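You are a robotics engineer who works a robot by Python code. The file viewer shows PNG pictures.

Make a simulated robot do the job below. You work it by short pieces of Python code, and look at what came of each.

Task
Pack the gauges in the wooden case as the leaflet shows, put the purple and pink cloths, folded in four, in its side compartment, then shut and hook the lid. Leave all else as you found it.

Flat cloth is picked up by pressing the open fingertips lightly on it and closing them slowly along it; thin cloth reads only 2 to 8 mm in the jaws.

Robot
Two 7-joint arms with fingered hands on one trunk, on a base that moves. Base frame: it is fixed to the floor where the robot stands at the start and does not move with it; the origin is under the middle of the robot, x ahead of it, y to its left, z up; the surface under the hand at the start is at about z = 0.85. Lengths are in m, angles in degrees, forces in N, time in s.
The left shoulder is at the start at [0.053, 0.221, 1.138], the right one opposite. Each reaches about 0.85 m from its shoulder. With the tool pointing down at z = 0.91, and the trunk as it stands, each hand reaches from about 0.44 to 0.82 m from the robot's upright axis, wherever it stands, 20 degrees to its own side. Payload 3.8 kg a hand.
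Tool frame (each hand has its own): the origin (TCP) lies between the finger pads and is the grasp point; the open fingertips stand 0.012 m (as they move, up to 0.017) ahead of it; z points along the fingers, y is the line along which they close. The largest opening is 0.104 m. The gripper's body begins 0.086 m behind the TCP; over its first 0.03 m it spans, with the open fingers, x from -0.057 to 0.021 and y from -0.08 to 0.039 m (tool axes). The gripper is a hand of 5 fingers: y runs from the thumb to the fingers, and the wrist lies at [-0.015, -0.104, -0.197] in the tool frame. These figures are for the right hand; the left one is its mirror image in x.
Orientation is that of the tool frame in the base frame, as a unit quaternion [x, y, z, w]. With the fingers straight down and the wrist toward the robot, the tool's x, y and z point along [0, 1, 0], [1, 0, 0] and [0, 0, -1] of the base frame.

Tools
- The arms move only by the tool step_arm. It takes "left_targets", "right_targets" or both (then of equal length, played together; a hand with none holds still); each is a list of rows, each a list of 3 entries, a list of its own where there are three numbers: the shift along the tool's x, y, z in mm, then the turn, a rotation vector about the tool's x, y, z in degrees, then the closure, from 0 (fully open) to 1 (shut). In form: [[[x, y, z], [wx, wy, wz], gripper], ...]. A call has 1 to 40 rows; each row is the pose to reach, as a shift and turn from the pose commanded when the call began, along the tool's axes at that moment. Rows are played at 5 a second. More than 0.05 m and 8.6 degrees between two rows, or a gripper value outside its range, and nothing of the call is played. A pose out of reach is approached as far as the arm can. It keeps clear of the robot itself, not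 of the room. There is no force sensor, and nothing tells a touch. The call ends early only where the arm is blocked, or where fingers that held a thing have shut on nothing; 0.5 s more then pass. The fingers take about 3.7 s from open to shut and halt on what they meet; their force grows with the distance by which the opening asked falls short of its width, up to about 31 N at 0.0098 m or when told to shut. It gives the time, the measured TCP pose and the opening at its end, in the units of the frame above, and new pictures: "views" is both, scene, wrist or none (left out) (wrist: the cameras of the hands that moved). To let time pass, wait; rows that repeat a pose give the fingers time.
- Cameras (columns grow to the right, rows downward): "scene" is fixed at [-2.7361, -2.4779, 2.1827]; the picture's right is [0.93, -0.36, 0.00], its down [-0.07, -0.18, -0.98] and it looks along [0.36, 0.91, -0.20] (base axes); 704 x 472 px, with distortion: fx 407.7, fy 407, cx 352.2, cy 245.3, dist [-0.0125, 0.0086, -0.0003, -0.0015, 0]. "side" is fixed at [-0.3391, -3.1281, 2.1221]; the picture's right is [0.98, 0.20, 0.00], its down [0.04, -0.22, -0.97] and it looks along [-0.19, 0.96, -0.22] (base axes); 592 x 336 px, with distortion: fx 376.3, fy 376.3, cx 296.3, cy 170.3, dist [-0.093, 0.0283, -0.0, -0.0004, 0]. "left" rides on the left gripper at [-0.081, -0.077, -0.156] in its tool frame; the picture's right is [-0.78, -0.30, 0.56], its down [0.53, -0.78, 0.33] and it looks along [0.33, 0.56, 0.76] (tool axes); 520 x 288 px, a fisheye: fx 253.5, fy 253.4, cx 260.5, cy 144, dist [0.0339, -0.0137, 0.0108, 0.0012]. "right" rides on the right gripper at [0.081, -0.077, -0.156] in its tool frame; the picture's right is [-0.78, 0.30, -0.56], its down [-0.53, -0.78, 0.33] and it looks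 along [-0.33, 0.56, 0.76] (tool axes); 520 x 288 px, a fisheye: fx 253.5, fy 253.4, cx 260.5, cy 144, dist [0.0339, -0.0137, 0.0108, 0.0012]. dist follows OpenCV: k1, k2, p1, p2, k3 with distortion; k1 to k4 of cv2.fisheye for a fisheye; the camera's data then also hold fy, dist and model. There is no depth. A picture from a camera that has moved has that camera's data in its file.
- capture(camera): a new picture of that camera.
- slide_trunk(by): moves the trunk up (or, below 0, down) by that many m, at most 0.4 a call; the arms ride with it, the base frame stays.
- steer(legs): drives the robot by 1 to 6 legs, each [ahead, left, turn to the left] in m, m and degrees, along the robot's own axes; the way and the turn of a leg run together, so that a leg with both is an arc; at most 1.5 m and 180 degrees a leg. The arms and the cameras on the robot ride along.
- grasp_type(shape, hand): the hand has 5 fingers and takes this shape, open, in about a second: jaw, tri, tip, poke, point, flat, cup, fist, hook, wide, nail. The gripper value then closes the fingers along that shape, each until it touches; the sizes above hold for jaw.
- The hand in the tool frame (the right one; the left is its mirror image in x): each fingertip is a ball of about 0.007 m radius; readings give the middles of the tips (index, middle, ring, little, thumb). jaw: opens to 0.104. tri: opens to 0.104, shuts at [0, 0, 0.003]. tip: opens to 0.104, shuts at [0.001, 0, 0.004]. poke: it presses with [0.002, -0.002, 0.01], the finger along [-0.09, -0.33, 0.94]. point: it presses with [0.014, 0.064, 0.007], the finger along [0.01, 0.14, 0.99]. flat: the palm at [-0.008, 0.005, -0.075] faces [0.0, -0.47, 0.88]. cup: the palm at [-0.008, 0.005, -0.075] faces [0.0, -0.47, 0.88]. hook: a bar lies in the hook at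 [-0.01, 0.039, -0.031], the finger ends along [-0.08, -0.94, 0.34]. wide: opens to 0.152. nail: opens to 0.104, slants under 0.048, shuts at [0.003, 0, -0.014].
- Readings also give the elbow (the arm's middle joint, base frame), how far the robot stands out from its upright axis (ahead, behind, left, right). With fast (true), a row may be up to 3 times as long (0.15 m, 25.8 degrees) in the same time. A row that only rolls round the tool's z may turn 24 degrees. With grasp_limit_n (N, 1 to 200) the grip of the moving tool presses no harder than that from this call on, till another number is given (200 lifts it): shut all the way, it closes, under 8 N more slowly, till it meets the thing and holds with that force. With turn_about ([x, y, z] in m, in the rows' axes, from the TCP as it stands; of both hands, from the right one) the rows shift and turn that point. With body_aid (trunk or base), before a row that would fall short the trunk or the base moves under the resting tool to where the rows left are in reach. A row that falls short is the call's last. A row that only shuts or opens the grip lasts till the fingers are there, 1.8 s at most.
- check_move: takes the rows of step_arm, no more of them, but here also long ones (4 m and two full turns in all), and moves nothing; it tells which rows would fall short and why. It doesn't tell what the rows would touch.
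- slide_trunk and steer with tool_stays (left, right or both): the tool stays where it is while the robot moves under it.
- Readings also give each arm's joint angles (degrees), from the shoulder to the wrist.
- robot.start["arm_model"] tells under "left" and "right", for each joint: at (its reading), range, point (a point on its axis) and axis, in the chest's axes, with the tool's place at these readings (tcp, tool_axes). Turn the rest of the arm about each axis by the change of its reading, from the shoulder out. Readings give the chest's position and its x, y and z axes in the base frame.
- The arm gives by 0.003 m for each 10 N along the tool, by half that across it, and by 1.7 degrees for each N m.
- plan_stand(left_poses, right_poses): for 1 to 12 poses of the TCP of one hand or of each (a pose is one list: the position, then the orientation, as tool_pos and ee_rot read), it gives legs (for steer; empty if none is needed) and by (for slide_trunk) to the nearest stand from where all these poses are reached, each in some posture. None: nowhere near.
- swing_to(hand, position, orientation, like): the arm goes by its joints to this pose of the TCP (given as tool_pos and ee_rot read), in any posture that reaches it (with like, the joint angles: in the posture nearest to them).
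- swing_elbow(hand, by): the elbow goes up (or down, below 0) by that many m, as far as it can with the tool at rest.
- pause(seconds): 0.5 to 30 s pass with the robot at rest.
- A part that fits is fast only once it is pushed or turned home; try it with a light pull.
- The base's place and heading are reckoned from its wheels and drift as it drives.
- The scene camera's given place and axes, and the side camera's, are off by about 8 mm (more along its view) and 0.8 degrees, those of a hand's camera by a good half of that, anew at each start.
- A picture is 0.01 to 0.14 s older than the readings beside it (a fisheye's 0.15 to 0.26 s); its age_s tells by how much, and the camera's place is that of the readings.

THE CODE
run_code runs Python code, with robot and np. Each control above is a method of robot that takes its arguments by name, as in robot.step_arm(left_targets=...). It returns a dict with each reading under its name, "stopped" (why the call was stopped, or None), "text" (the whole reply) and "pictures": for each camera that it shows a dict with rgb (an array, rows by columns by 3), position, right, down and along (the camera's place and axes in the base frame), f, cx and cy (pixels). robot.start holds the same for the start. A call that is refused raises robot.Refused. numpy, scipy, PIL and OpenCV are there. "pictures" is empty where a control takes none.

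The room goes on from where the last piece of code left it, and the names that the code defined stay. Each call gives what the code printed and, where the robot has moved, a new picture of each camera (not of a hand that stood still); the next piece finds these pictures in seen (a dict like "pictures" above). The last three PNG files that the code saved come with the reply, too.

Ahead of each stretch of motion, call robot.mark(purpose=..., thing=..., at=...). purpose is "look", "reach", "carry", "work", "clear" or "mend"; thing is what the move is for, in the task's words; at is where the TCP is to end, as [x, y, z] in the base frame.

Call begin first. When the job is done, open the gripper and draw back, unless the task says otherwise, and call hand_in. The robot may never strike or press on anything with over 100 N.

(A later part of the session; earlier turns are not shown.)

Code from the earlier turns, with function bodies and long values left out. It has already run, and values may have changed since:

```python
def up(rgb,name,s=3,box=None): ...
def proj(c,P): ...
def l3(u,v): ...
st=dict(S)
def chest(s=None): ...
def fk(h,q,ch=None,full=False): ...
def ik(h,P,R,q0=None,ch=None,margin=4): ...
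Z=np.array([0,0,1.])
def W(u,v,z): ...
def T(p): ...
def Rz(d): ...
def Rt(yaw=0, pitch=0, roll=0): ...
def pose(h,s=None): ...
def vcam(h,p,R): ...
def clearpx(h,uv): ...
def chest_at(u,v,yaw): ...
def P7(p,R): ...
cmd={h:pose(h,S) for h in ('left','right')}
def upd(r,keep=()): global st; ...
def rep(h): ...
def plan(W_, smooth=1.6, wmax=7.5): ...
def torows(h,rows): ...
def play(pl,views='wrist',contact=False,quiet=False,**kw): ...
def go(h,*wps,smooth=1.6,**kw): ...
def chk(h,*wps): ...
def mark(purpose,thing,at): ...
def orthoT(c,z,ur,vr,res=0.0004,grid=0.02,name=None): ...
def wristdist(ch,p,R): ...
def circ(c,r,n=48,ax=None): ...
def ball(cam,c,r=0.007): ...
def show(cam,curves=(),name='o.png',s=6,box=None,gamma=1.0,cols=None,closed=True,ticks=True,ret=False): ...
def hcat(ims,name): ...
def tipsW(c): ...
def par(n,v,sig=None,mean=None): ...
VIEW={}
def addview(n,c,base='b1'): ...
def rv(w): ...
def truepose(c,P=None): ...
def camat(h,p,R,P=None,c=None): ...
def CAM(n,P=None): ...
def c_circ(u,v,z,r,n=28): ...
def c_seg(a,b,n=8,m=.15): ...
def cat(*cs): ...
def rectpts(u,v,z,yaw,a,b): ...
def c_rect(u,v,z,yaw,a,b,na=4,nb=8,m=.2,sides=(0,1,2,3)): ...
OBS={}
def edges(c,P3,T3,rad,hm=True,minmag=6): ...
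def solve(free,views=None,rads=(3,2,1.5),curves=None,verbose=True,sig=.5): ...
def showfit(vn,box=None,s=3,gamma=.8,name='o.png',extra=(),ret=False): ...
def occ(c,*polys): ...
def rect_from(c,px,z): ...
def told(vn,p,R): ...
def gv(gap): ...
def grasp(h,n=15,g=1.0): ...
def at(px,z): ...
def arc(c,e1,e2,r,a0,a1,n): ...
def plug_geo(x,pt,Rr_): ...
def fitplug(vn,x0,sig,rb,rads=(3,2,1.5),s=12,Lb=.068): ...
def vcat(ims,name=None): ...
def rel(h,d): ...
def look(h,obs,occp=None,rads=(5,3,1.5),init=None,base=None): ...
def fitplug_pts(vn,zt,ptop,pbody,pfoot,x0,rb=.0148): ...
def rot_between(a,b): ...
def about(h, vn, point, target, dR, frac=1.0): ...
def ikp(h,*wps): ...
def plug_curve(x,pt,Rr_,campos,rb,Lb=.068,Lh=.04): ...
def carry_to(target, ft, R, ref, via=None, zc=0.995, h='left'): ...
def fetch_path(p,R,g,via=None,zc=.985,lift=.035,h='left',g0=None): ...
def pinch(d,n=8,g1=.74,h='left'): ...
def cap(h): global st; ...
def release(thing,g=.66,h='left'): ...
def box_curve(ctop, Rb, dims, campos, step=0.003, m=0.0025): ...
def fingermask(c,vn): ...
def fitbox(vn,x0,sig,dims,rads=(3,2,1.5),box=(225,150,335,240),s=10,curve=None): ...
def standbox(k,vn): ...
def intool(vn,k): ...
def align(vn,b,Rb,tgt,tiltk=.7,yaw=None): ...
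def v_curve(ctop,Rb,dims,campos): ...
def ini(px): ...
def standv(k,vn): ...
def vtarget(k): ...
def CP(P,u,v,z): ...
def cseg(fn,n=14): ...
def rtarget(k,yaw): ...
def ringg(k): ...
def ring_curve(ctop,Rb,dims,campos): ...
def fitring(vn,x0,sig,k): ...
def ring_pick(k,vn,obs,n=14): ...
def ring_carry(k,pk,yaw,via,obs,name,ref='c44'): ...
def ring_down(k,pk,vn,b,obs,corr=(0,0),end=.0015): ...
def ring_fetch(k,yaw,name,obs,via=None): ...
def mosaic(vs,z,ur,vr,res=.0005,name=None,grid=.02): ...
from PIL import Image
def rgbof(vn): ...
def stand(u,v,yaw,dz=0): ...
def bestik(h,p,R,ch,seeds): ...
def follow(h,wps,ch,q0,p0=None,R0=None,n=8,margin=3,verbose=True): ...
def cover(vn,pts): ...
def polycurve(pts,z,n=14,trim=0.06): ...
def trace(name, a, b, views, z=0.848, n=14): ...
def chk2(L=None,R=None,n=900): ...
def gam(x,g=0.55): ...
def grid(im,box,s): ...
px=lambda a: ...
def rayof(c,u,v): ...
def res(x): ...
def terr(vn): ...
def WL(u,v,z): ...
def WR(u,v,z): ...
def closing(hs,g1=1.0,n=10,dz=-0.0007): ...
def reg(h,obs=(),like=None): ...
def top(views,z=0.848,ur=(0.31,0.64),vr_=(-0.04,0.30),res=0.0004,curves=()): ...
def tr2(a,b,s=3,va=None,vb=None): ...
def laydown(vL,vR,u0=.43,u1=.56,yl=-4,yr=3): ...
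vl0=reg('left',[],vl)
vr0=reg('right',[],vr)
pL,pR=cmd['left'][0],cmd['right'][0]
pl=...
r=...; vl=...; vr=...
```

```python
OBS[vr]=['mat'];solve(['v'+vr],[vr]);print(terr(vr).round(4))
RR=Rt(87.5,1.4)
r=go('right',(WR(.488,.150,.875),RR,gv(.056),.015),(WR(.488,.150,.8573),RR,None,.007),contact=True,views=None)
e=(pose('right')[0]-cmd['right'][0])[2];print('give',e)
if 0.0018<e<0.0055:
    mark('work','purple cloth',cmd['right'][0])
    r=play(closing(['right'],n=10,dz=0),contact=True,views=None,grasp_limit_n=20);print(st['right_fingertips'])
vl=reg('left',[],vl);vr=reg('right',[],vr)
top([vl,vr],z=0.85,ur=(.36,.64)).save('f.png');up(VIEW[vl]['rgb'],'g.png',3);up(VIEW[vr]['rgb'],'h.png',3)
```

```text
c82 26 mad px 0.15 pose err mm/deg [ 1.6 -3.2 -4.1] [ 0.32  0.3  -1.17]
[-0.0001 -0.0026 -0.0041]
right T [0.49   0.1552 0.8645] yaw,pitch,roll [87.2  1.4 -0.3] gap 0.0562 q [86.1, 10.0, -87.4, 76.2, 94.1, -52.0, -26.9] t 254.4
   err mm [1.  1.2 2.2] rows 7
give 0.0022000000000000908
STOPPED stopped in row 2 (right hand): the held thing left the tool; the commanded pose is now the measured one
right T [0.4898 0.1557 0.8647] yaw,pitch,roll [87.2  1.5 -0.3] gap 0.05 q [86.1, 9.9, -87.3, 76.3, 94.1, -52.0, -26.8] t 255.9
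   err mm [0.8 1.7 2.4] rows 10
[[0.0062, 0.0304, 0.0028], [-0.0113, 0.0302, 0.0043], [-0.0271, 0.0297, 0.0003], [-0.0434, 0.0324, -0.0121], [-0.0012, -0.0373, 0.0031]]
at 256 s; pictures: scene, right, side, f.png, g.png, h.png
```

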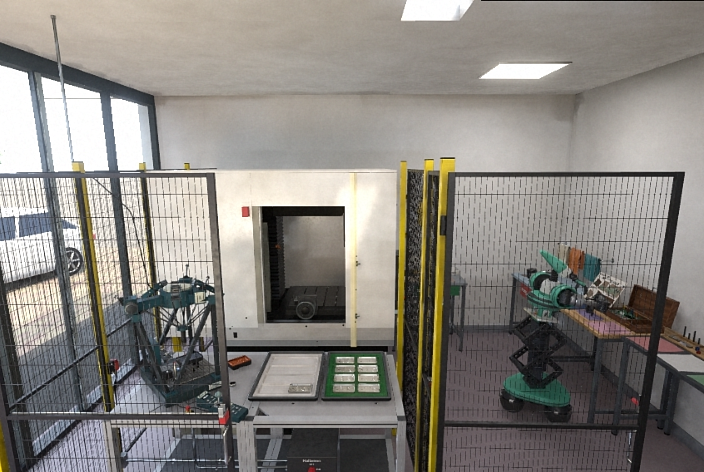

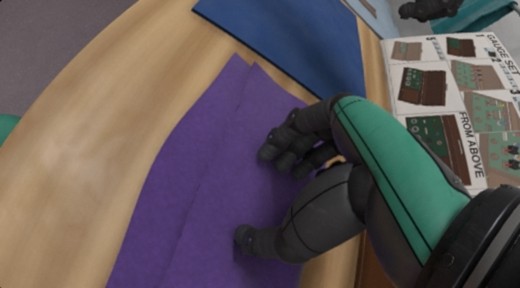

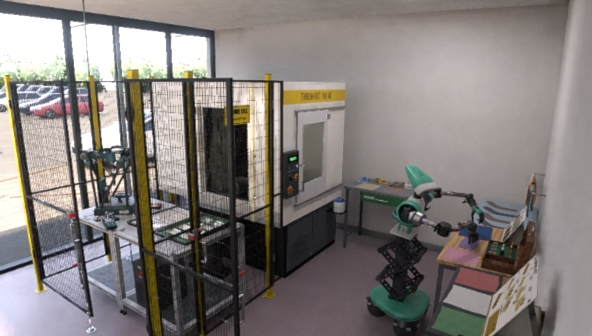

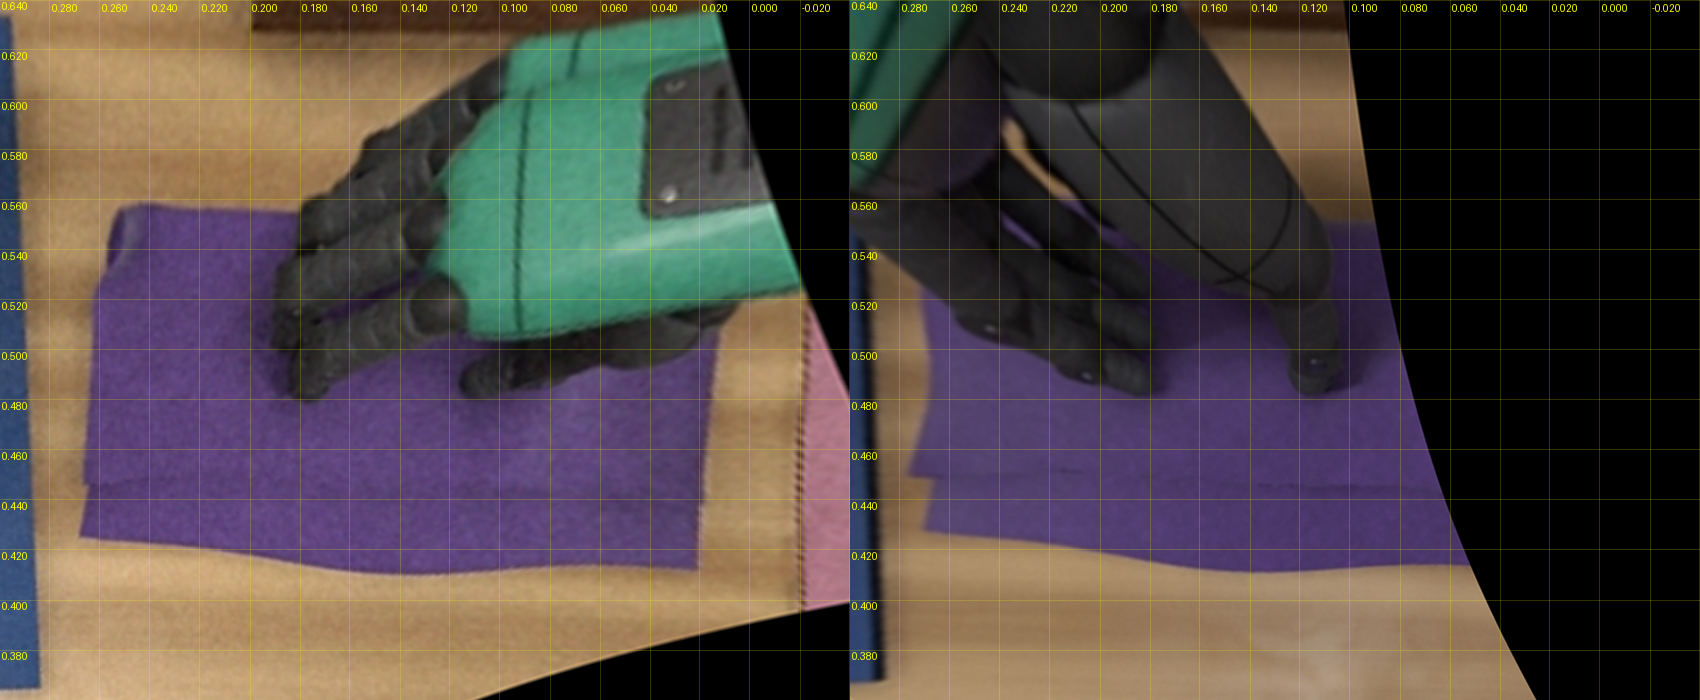

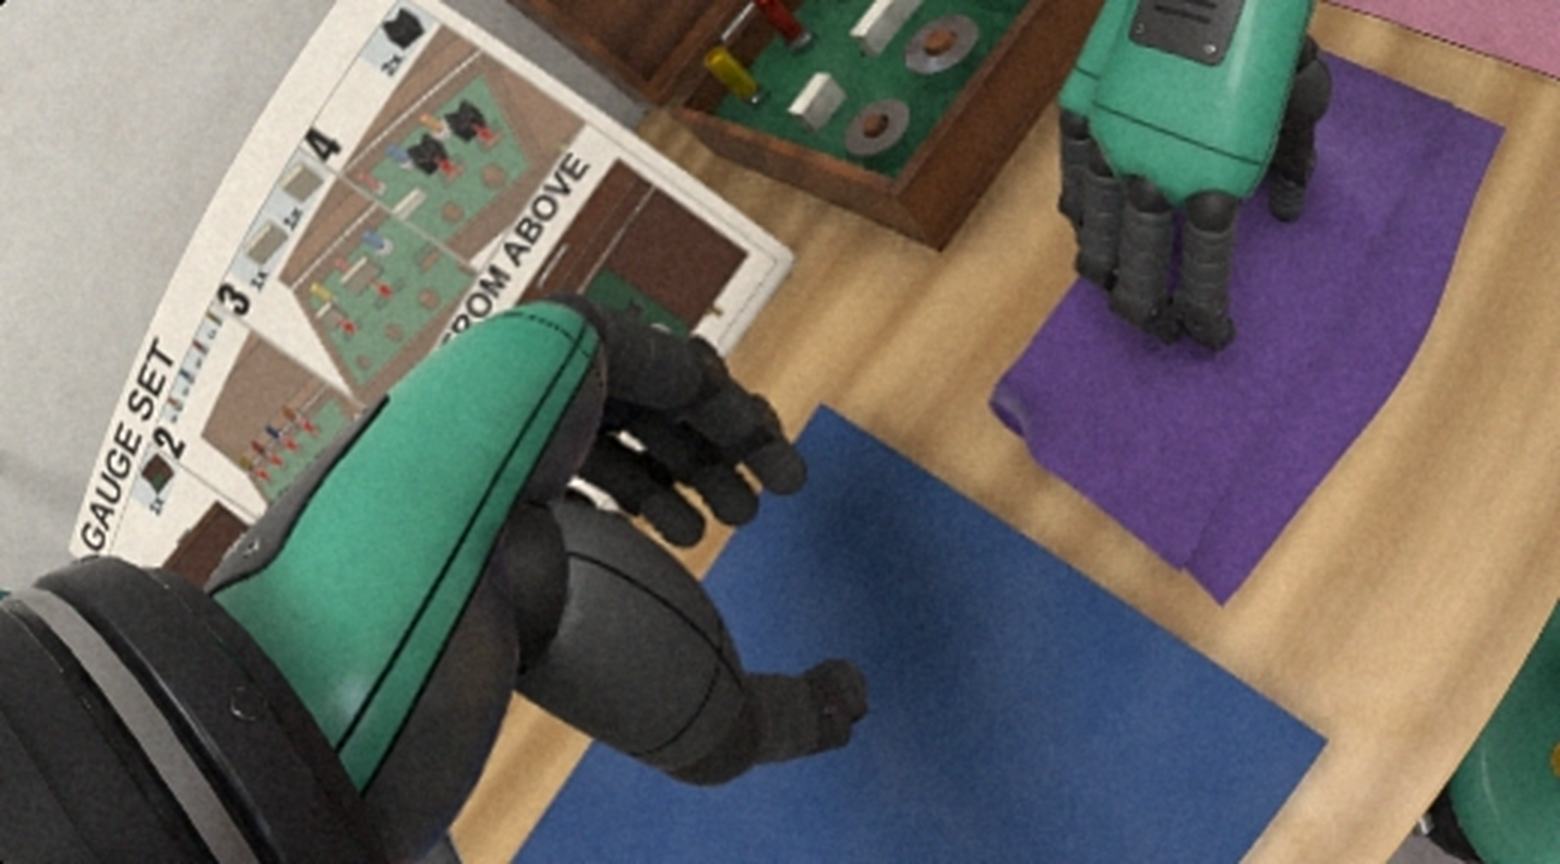

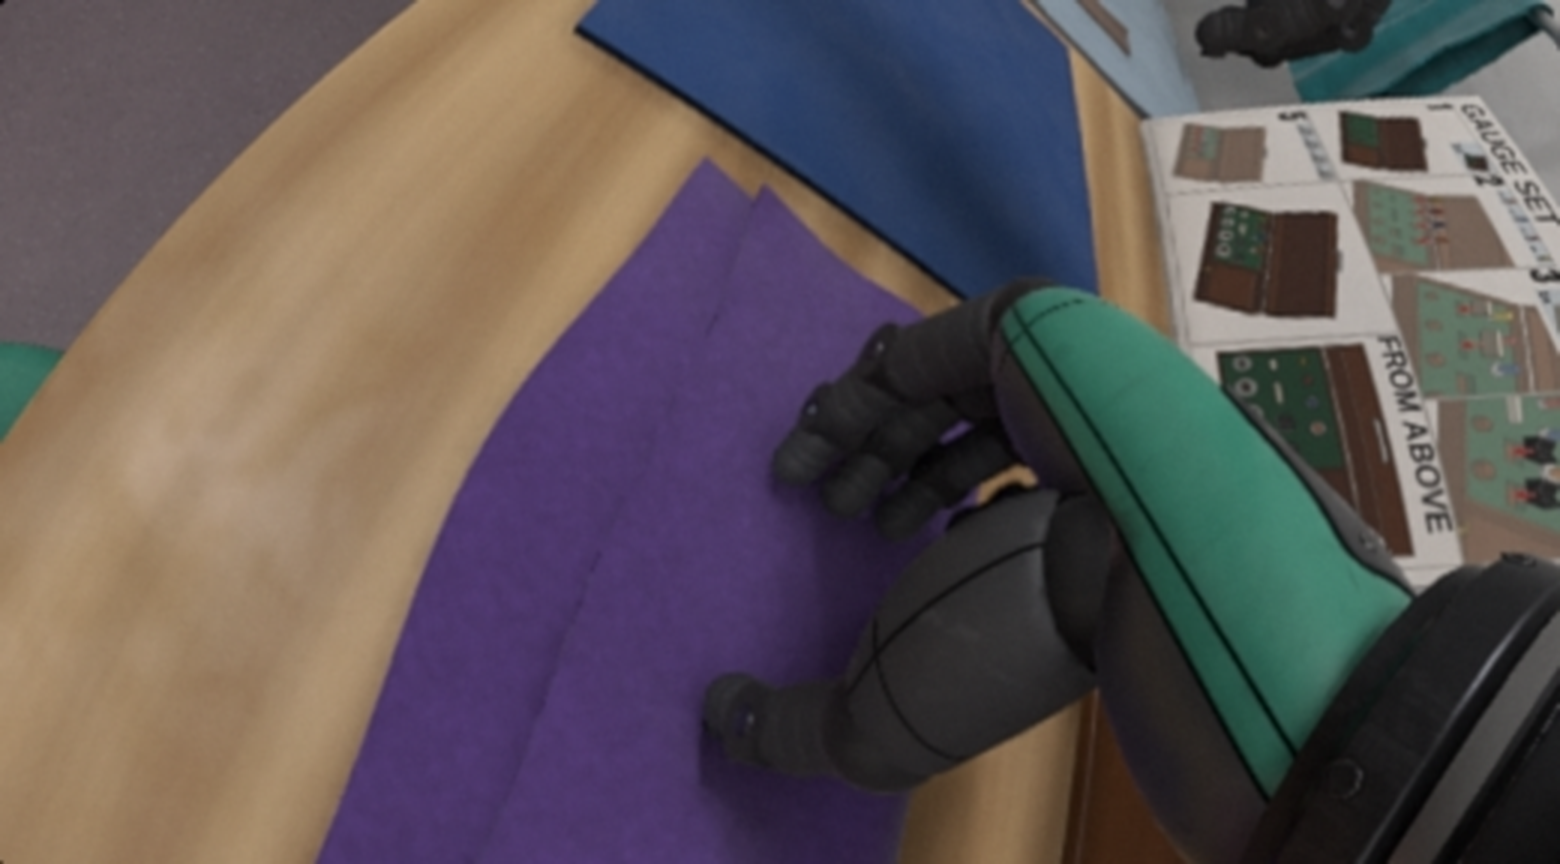

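```python
p,R=cmd['right'];g0=gv(.05)
tgt=p-Z*0.003
rows=[(p-Z*.002,R,g0)]+[(tgt,R,float(x)) for x in np.linspace(g0,1,7)[1:]]
r=play({'right':rows},contact=True,views=None,grasp_limit_n=20);print(st['right_fingertips'])
vl=reg('left',[],vl);vr=reg('right',[],vr)
top([vl,vr],z=0.85,ur=(.36,.64)).save('f.png');up(VIEW[vl]['rgb'],'g.png',3);up(VIEW[vr]['rgb'],'h.png',3)
```

```text
right T [0.4902 0.1562 0.8653] yaw,pitch,roll [87.2  1.8 -0.3] gap 0.0076 q [85.9, 9.9, -87.2, 76.2, 94.1, -51.8, -27.1] t 258.7
   err mm [0.3 0.6 3.6] rows 7
[[0.0057, 0.0074, 0.0026], [-0.0114, 0.0089, 0.0031], [-0.0285, 0.0048, 0.0004], [-0.0431, 0.0067, -0.0118], [0.0005, -0.005, -0.0003]]
at 259 s; pictures: scene, right, side, f.png, g.png, h.png
```

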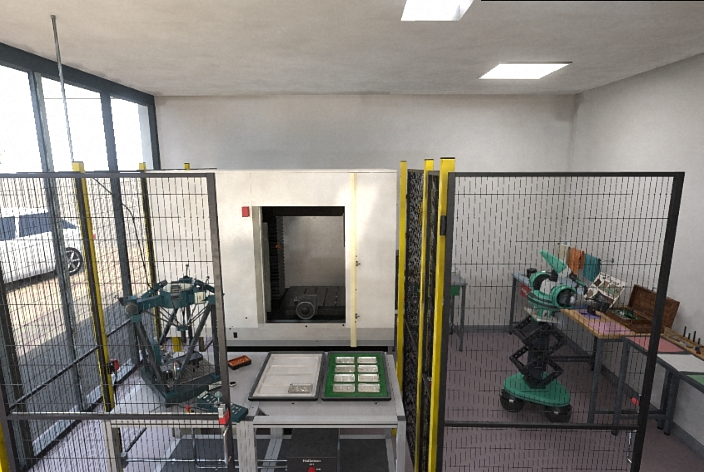

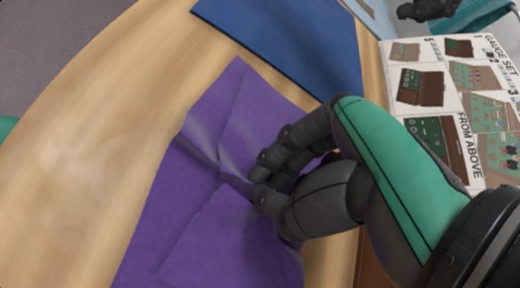

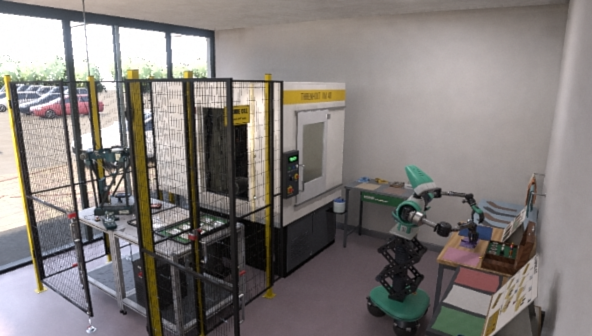

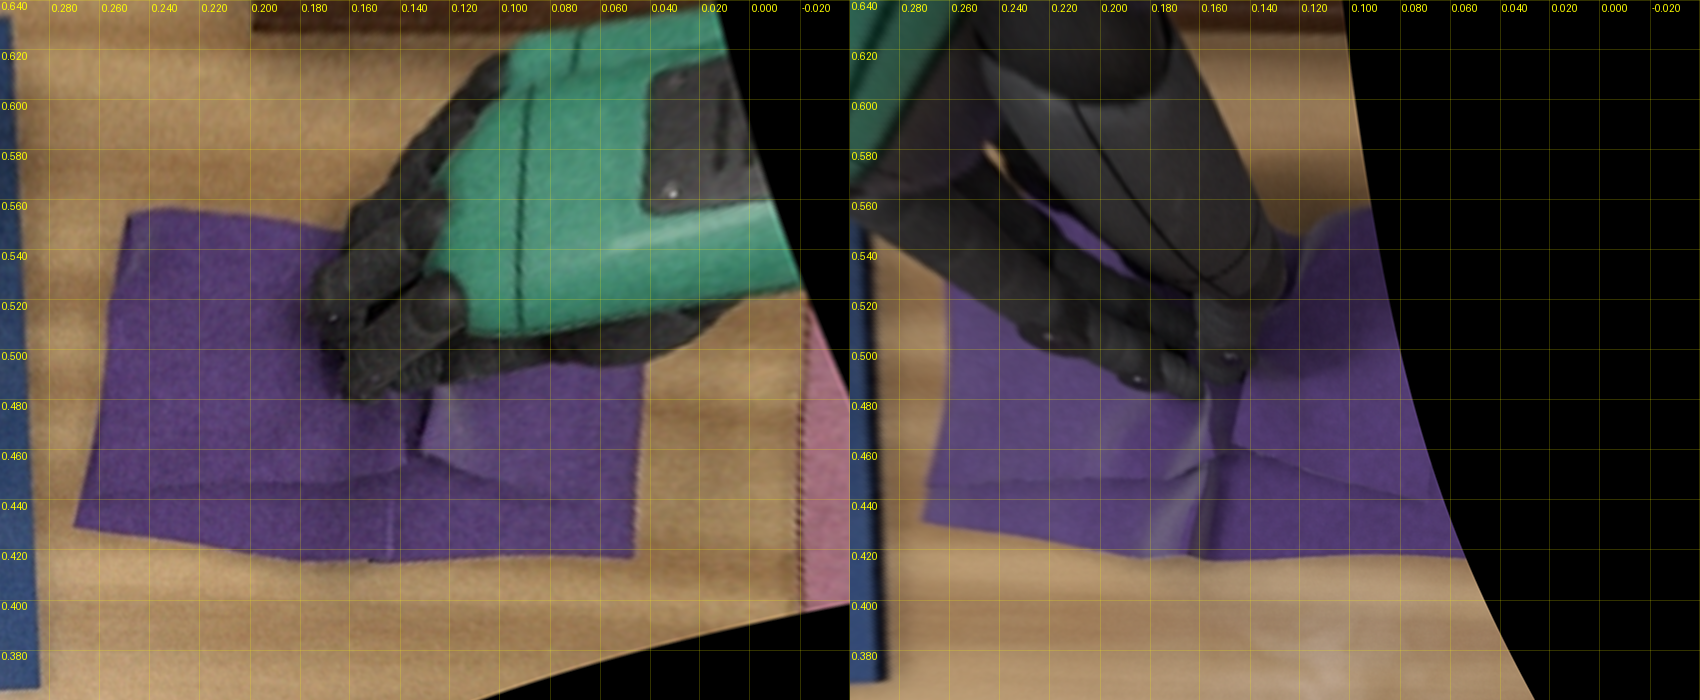

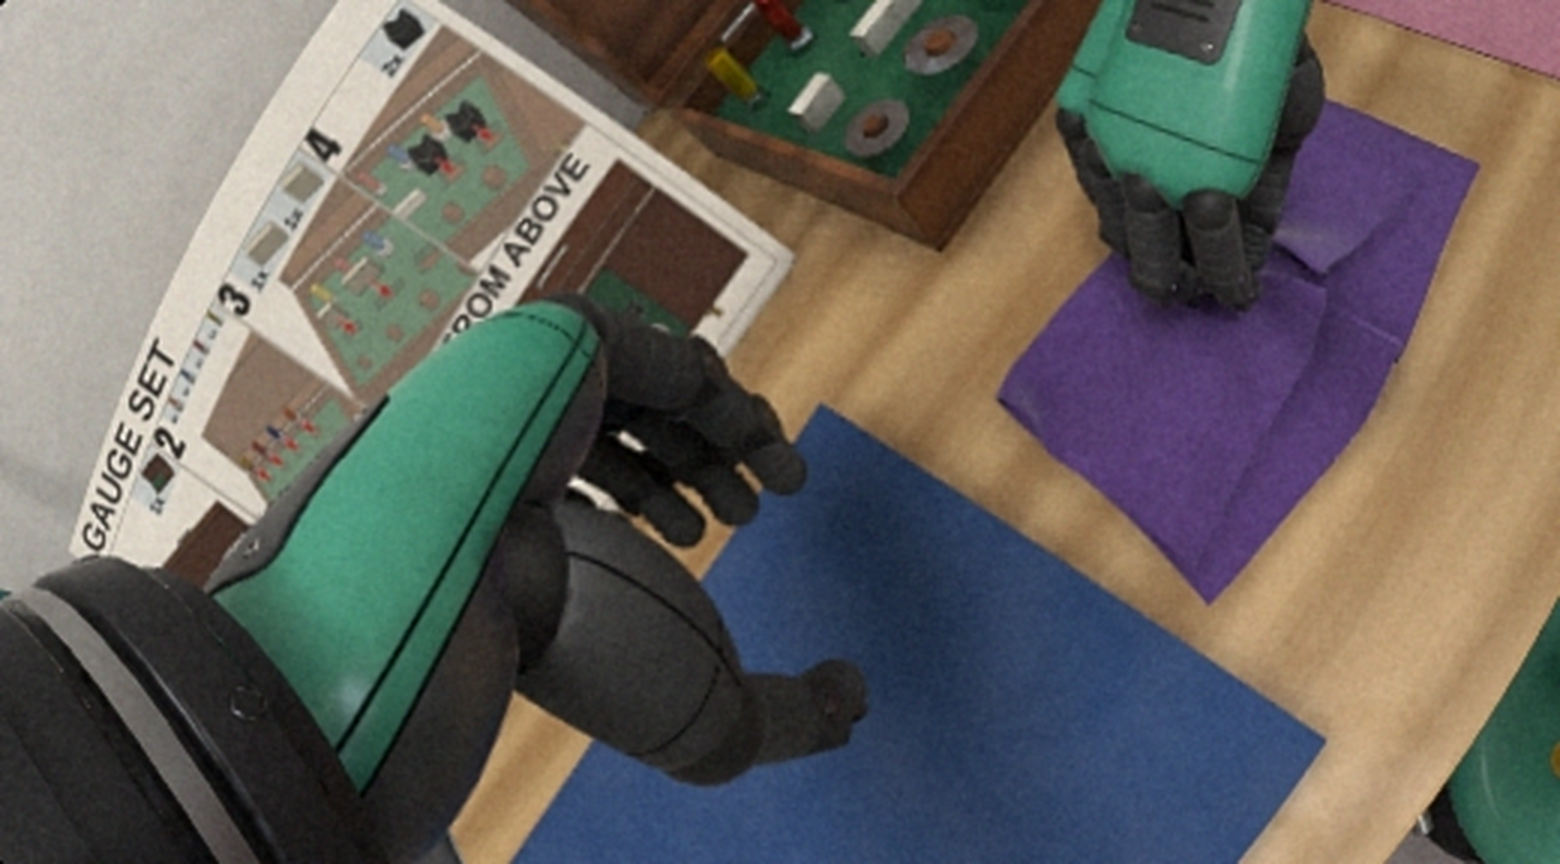

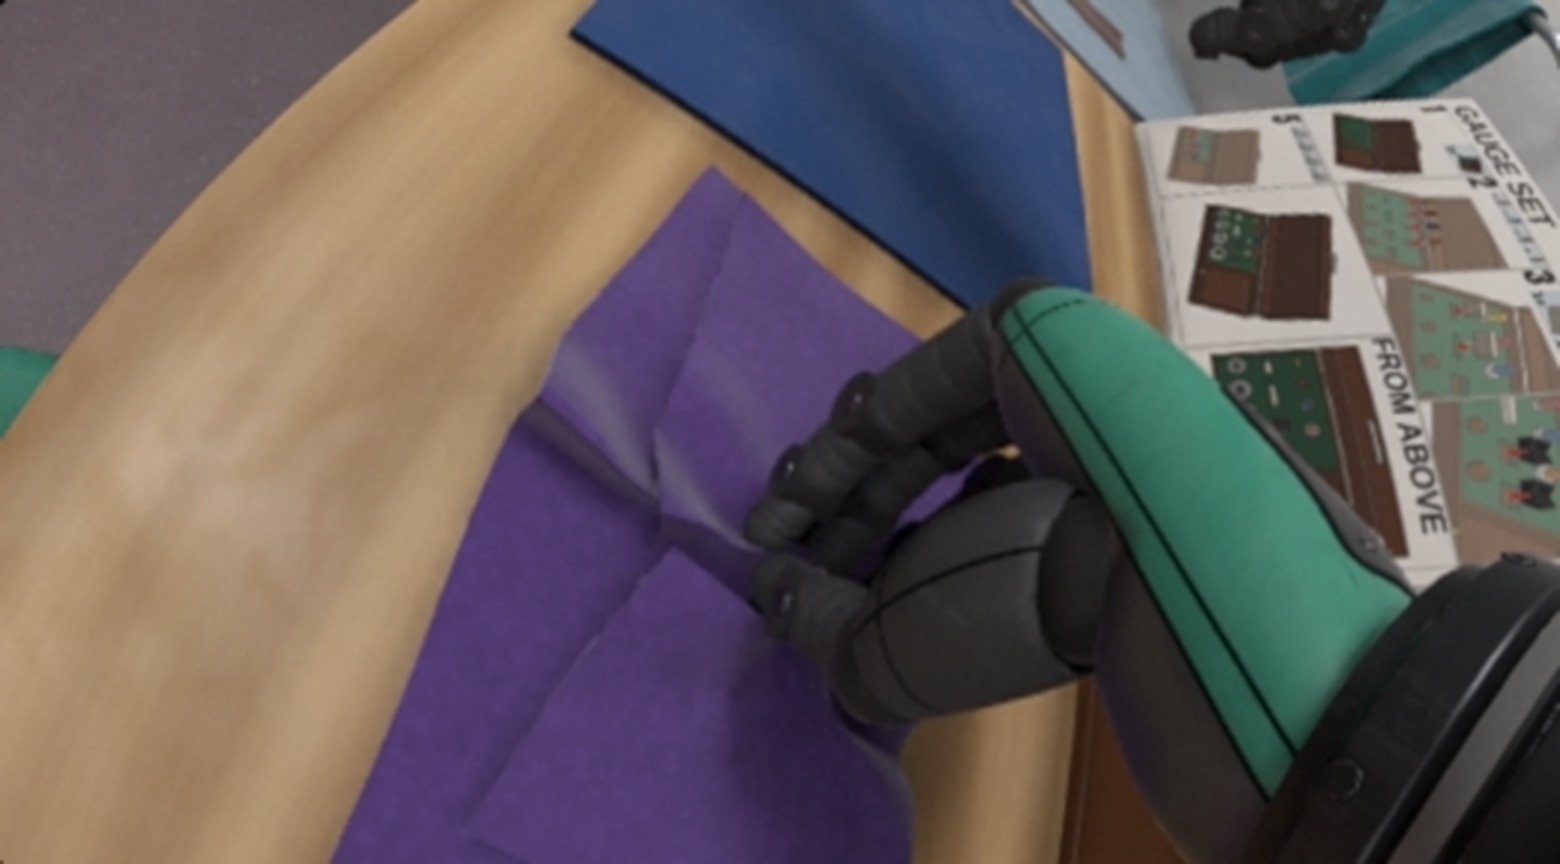

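```python
mark('carry','purple cloth',WR(.50,.12,1.04))
r=go('right',(WR(.488,.15,.90),Rt(87,0),None,.012),(WR(.488,.145,1.0),None,None,.018),(WR(.495,.125,1.04),Rt(80,0),None,.02),contact=True,views=None)
vl=reg('left',[],vl);vr=reg('right',[],vr)
up(VIEW[vl]['rgb'],'g.png',3);up(VIEW[vr]['rgb'],'h.png',3)
def far():
    sd=robot.capture(camera='side')['pictures']['side'];sc=robot.capture(camera='scene')['pictures']['scene']
    a=Image.fromarray(sd['rgb'][180:280,410:530]).resize((840,700),Image.BICUBIC);b=Image.fromarray(sc['rgb'][260:360,560:680]).resize((840,700),Image.BICUBIC)
    Image.fromarray(np.hstack([np.array(a),np.array(b)])).save('f.png')
far()
```

```text
right T [0.4958 0.1283 1.0449] yaw,pitch,roll [80.1  0.4 -0. ] gap 0.0 q [102.6, 13.7, -78.8, 80.7, 100.3, -66.3, -13.3] t 262.3
   err mm [-0.2 -0.7 -0.1] rows 14
at 263 s; pictures: scene, right, side, g.png, h.png, f.png
```

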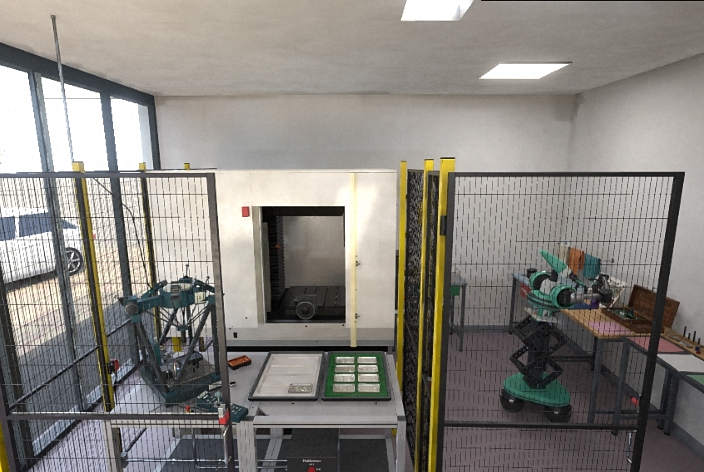

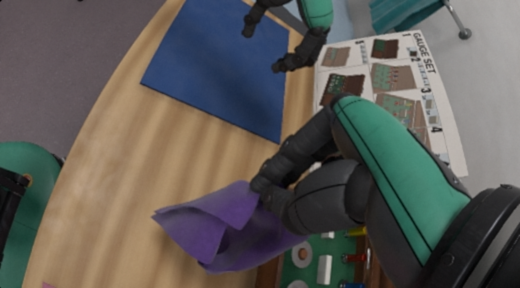

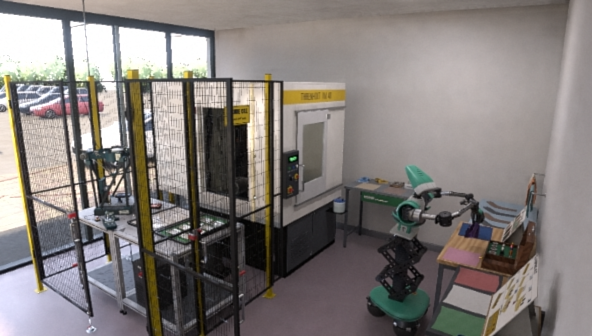

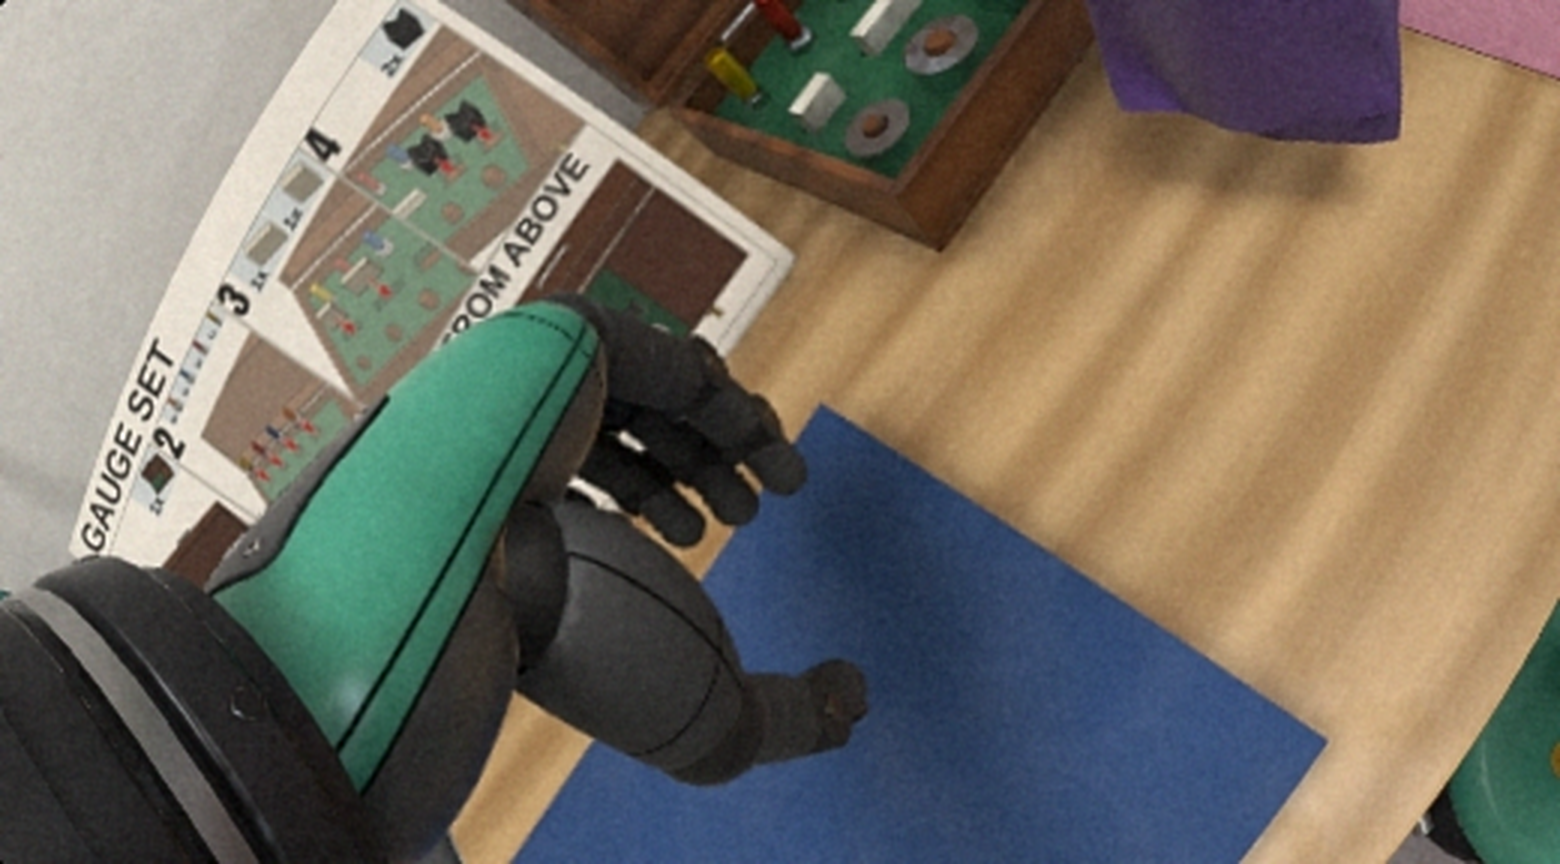

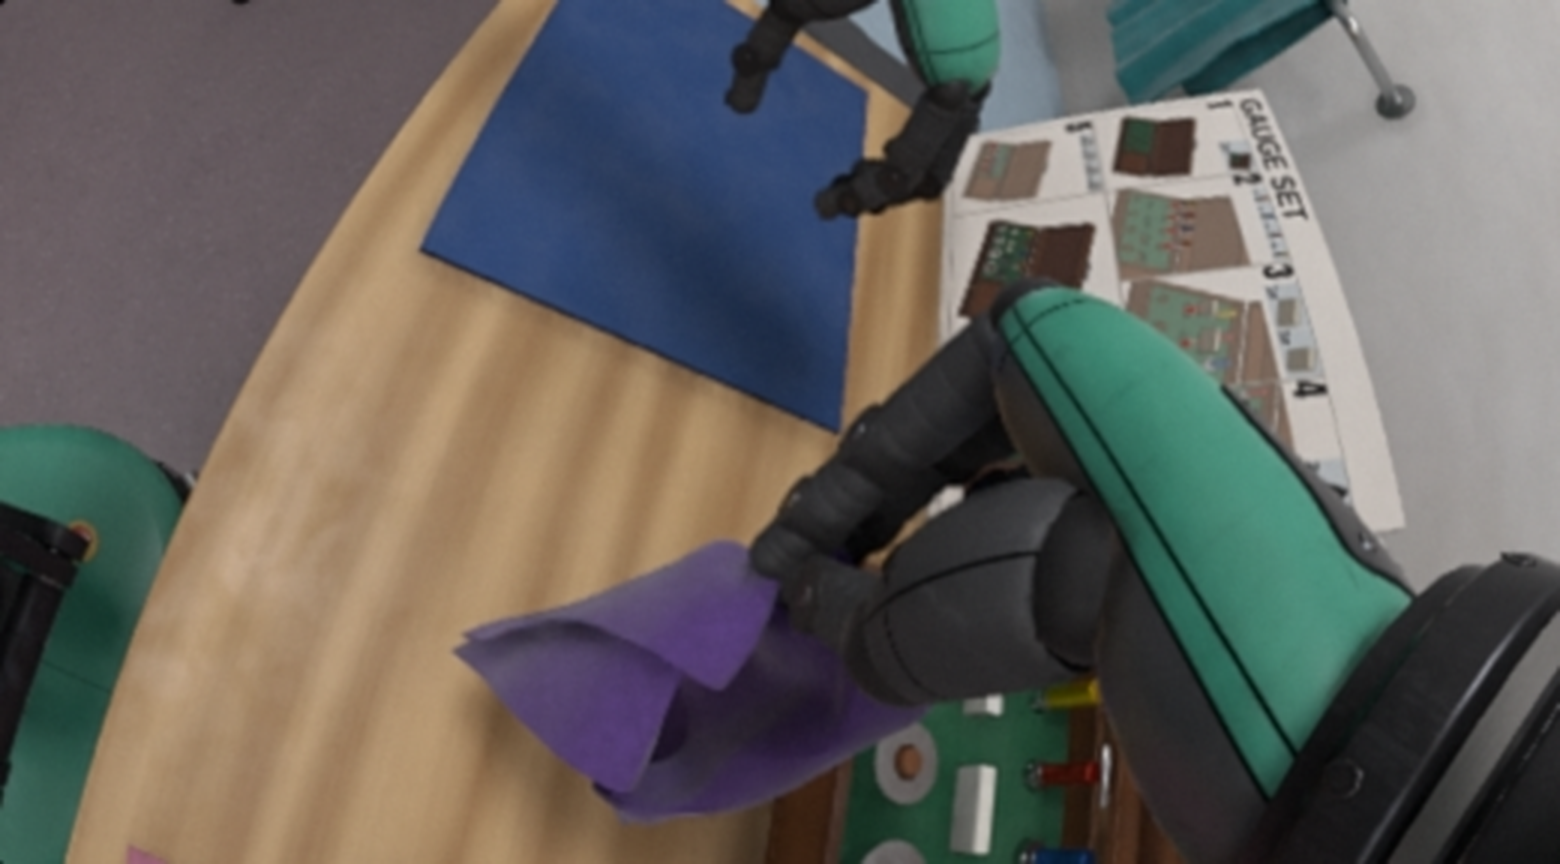

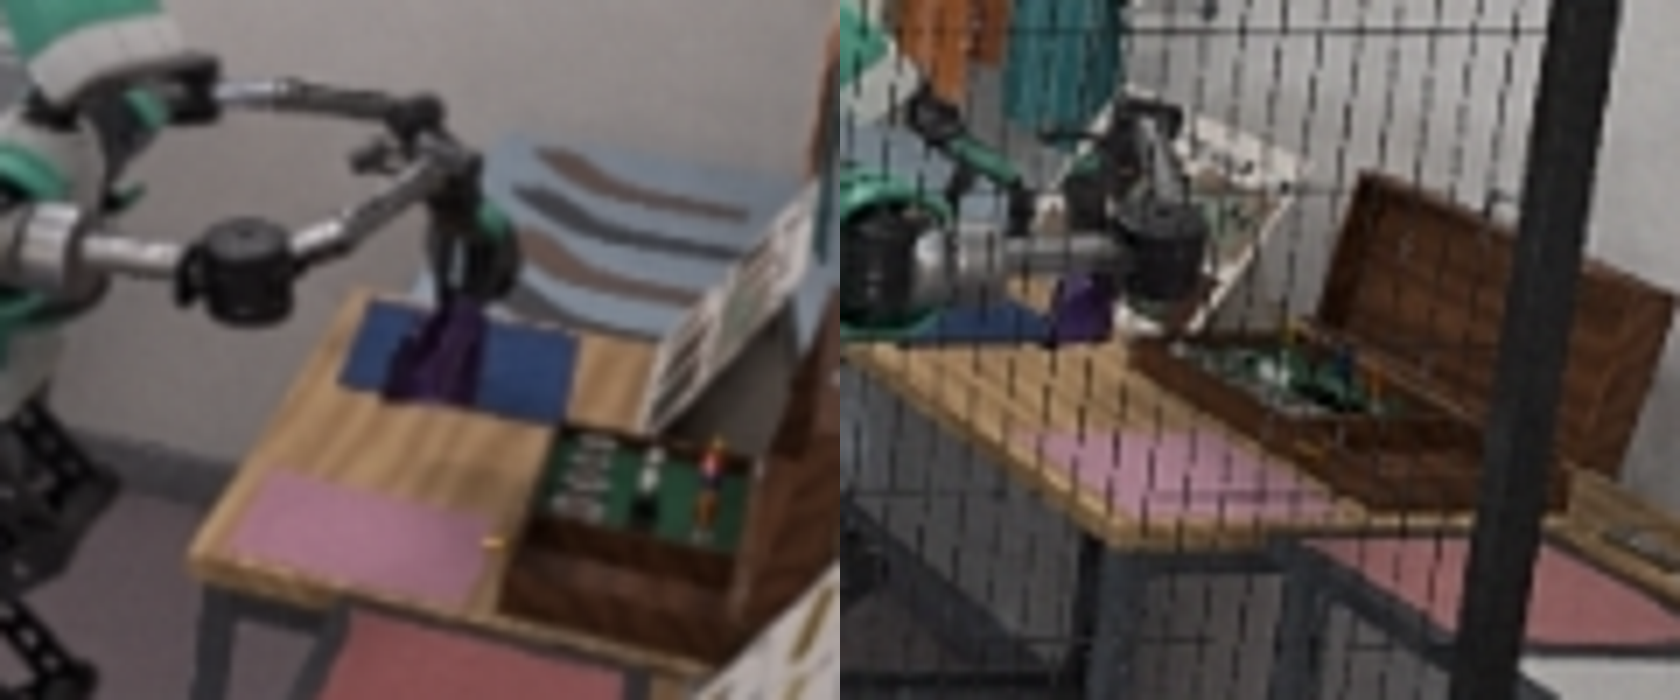

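```python
ER=np.array([-0.0005,-0.004,-0.005])
lay=[(WR(.69,-.19,.975),Rt(-1,0),None,.016),(WR(.745,-.19,.92),Rt(-1,3),None,.016),(WR(.79,-.19,.882),Rt(-1,6),None,.014)]
pl=plan({'right':[(WR(.56,-.04,1.05),Rt(40),None,.03),(WR(.635,-.19,1.04),Rt(-1),None,.025)],
         'left':[(WL(.49,.22,1.02),Rt(-25),None,.045),(WL(.48,.04,1.03),Rt(-25),None,.045)]})
L=[(p,R) for p,R,g in pl['left']];Rr=[(p,R) for p,R,g in pl['right']]+[(w[0],w[1]) for w in lay];L+= [L[-1]]*3
chk2(L,Rr)
follow('right',[(w[0],w[1]) for w in [(WR(.635,-.19,1.04),Rt(-1))]+lay],None,st['right_joint angles'])
```

```text
every row is in reach
--
   right [ 0.636 -0.186  1.045] worst 0.0 q [109.  44. -89.  88.  71. -73.  47.] elbow [ 0.28 -0.4   1.19]
   right [ 0.69  -0.186  0.98 ] worst 0.0 q [103.  36. -91.  73.  69. -64.  43.] elbow [ 0.31 -0.37  1.16]
   right [ 0.746 -0.186  0.925] worst 0.0 q [ 97.  27. -92.  55.  67. -53.  37.] elbow [ 0.33 -0.33  1.13]
   right [ 0.79  -0.186  0.887] worst 0.0 q [ 92.  12. -89.  27.  72. -43.  24.] elbow [ 0.34 -0.26  1.11]
at 263 s; pictures: scene, side
```

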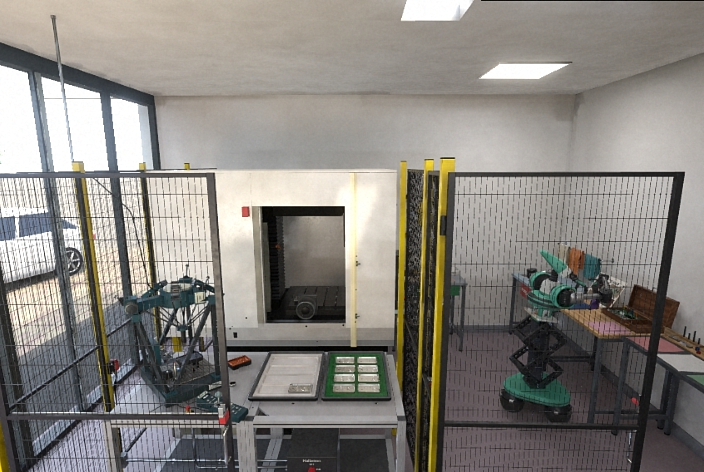

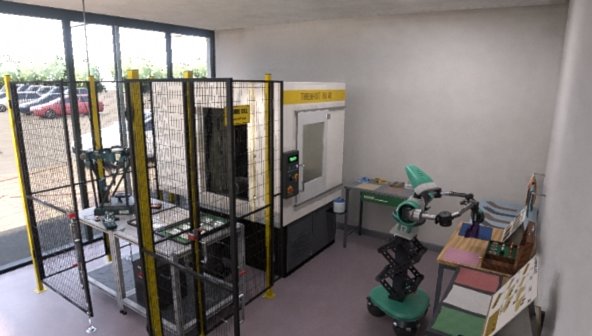

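```python
COMP=np.array([W(.636,-.1,.8965),W(.636,-.265,.8965),W(.84,-.265,.8965),W(.84,-.1,.8965),W(.64,-.19,1.0)])
for P_,y in (((.48,.04,1.03),-25),((.48,.0,1.03),-25),((.48,.0,1.0),-40),((.47,-.02,1.02),-35)):
    print(P_,y,proj(vcam('left',W(*P_),Rt(y)),COMP).round().tolist())
pl=plan({'right':[(WR(.56,-.04,1.05),Rt(40),None,.03),(WR(.635,-.19,1.04),Rt(-1),None,.025)],
         'left':[(WL(.49,.24,1.02),Rt(-28),None,.045),(WL(.48,.02,1.02),Rt(-35),None,.045)]})
r=robot.check_move(left_targets=torows('left',pl['left']),right_targets=torows('right',pl['right']));print(r['text'][:100])
if 'every row' in r['text']:
    mark('carry','purple cloth',WR(.79,-.19,.882))
    r=play(pl,contact=True,views=None)
    vl=reg('left',[],'c62');vr=reg('right',[],'c63')
    up(VIEW[vl]['rgb'],'g.png',3);up(VIEW[vr]['rgb'],'h.png',3);far()
```

```text
(0.48, 0.04, 1.03) -25 [[301.0, 74.0], [354.0, 1.0], [277.0, -9.0], [233.0, 47.0], [301.0, -17.0]]
(0.48, 0.0, 1.03) -25 [[287.0, 94.0], [342.0, 16.0], [267.0, 4.0], [222.0, 62.0], [285.0, 3.0]]
(0.48, 0.0, 1.0) -40 [[251.0, 103.0], [292.0, 19.0], [218.0, 27.0], [183.0, 90.0], [232.0, 11.0]]
(0.47, -0.02, 1.02) -35 [[256.0, 112.0], [301.0, 29.0], [229.0, 28.0], [192.0, 90.0], [242.0, 23.0]]
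every row is in reach
left fingertips at the last pose, as now bent (base frame): [[0.467, -0.182, 1
right T [ 0.6358 -0.1875  1.0442] yaw,pitch,roll [-1.  -0.1  0.1] gap 0.0 q [109.9, 44.5, -89.5, 88.0, 71.5, -72.7, 47.3] t 267.2
   err mm [ 0.3 -1.5 -0.8] rows 15
left T [0.4793 0.0197 1.0223] yaw,pitch,roll [-35.  -0.   0.] gap 0.0455 q [97.1, 41.6, -75.2, 116.3, 71.6, -74.3, 40.6] t 267.2
   err mm [-0.7 -0.   1. ] rows 15
at 268 s; pictures: scene, right, left, side, g.png, h.png, f.png
```

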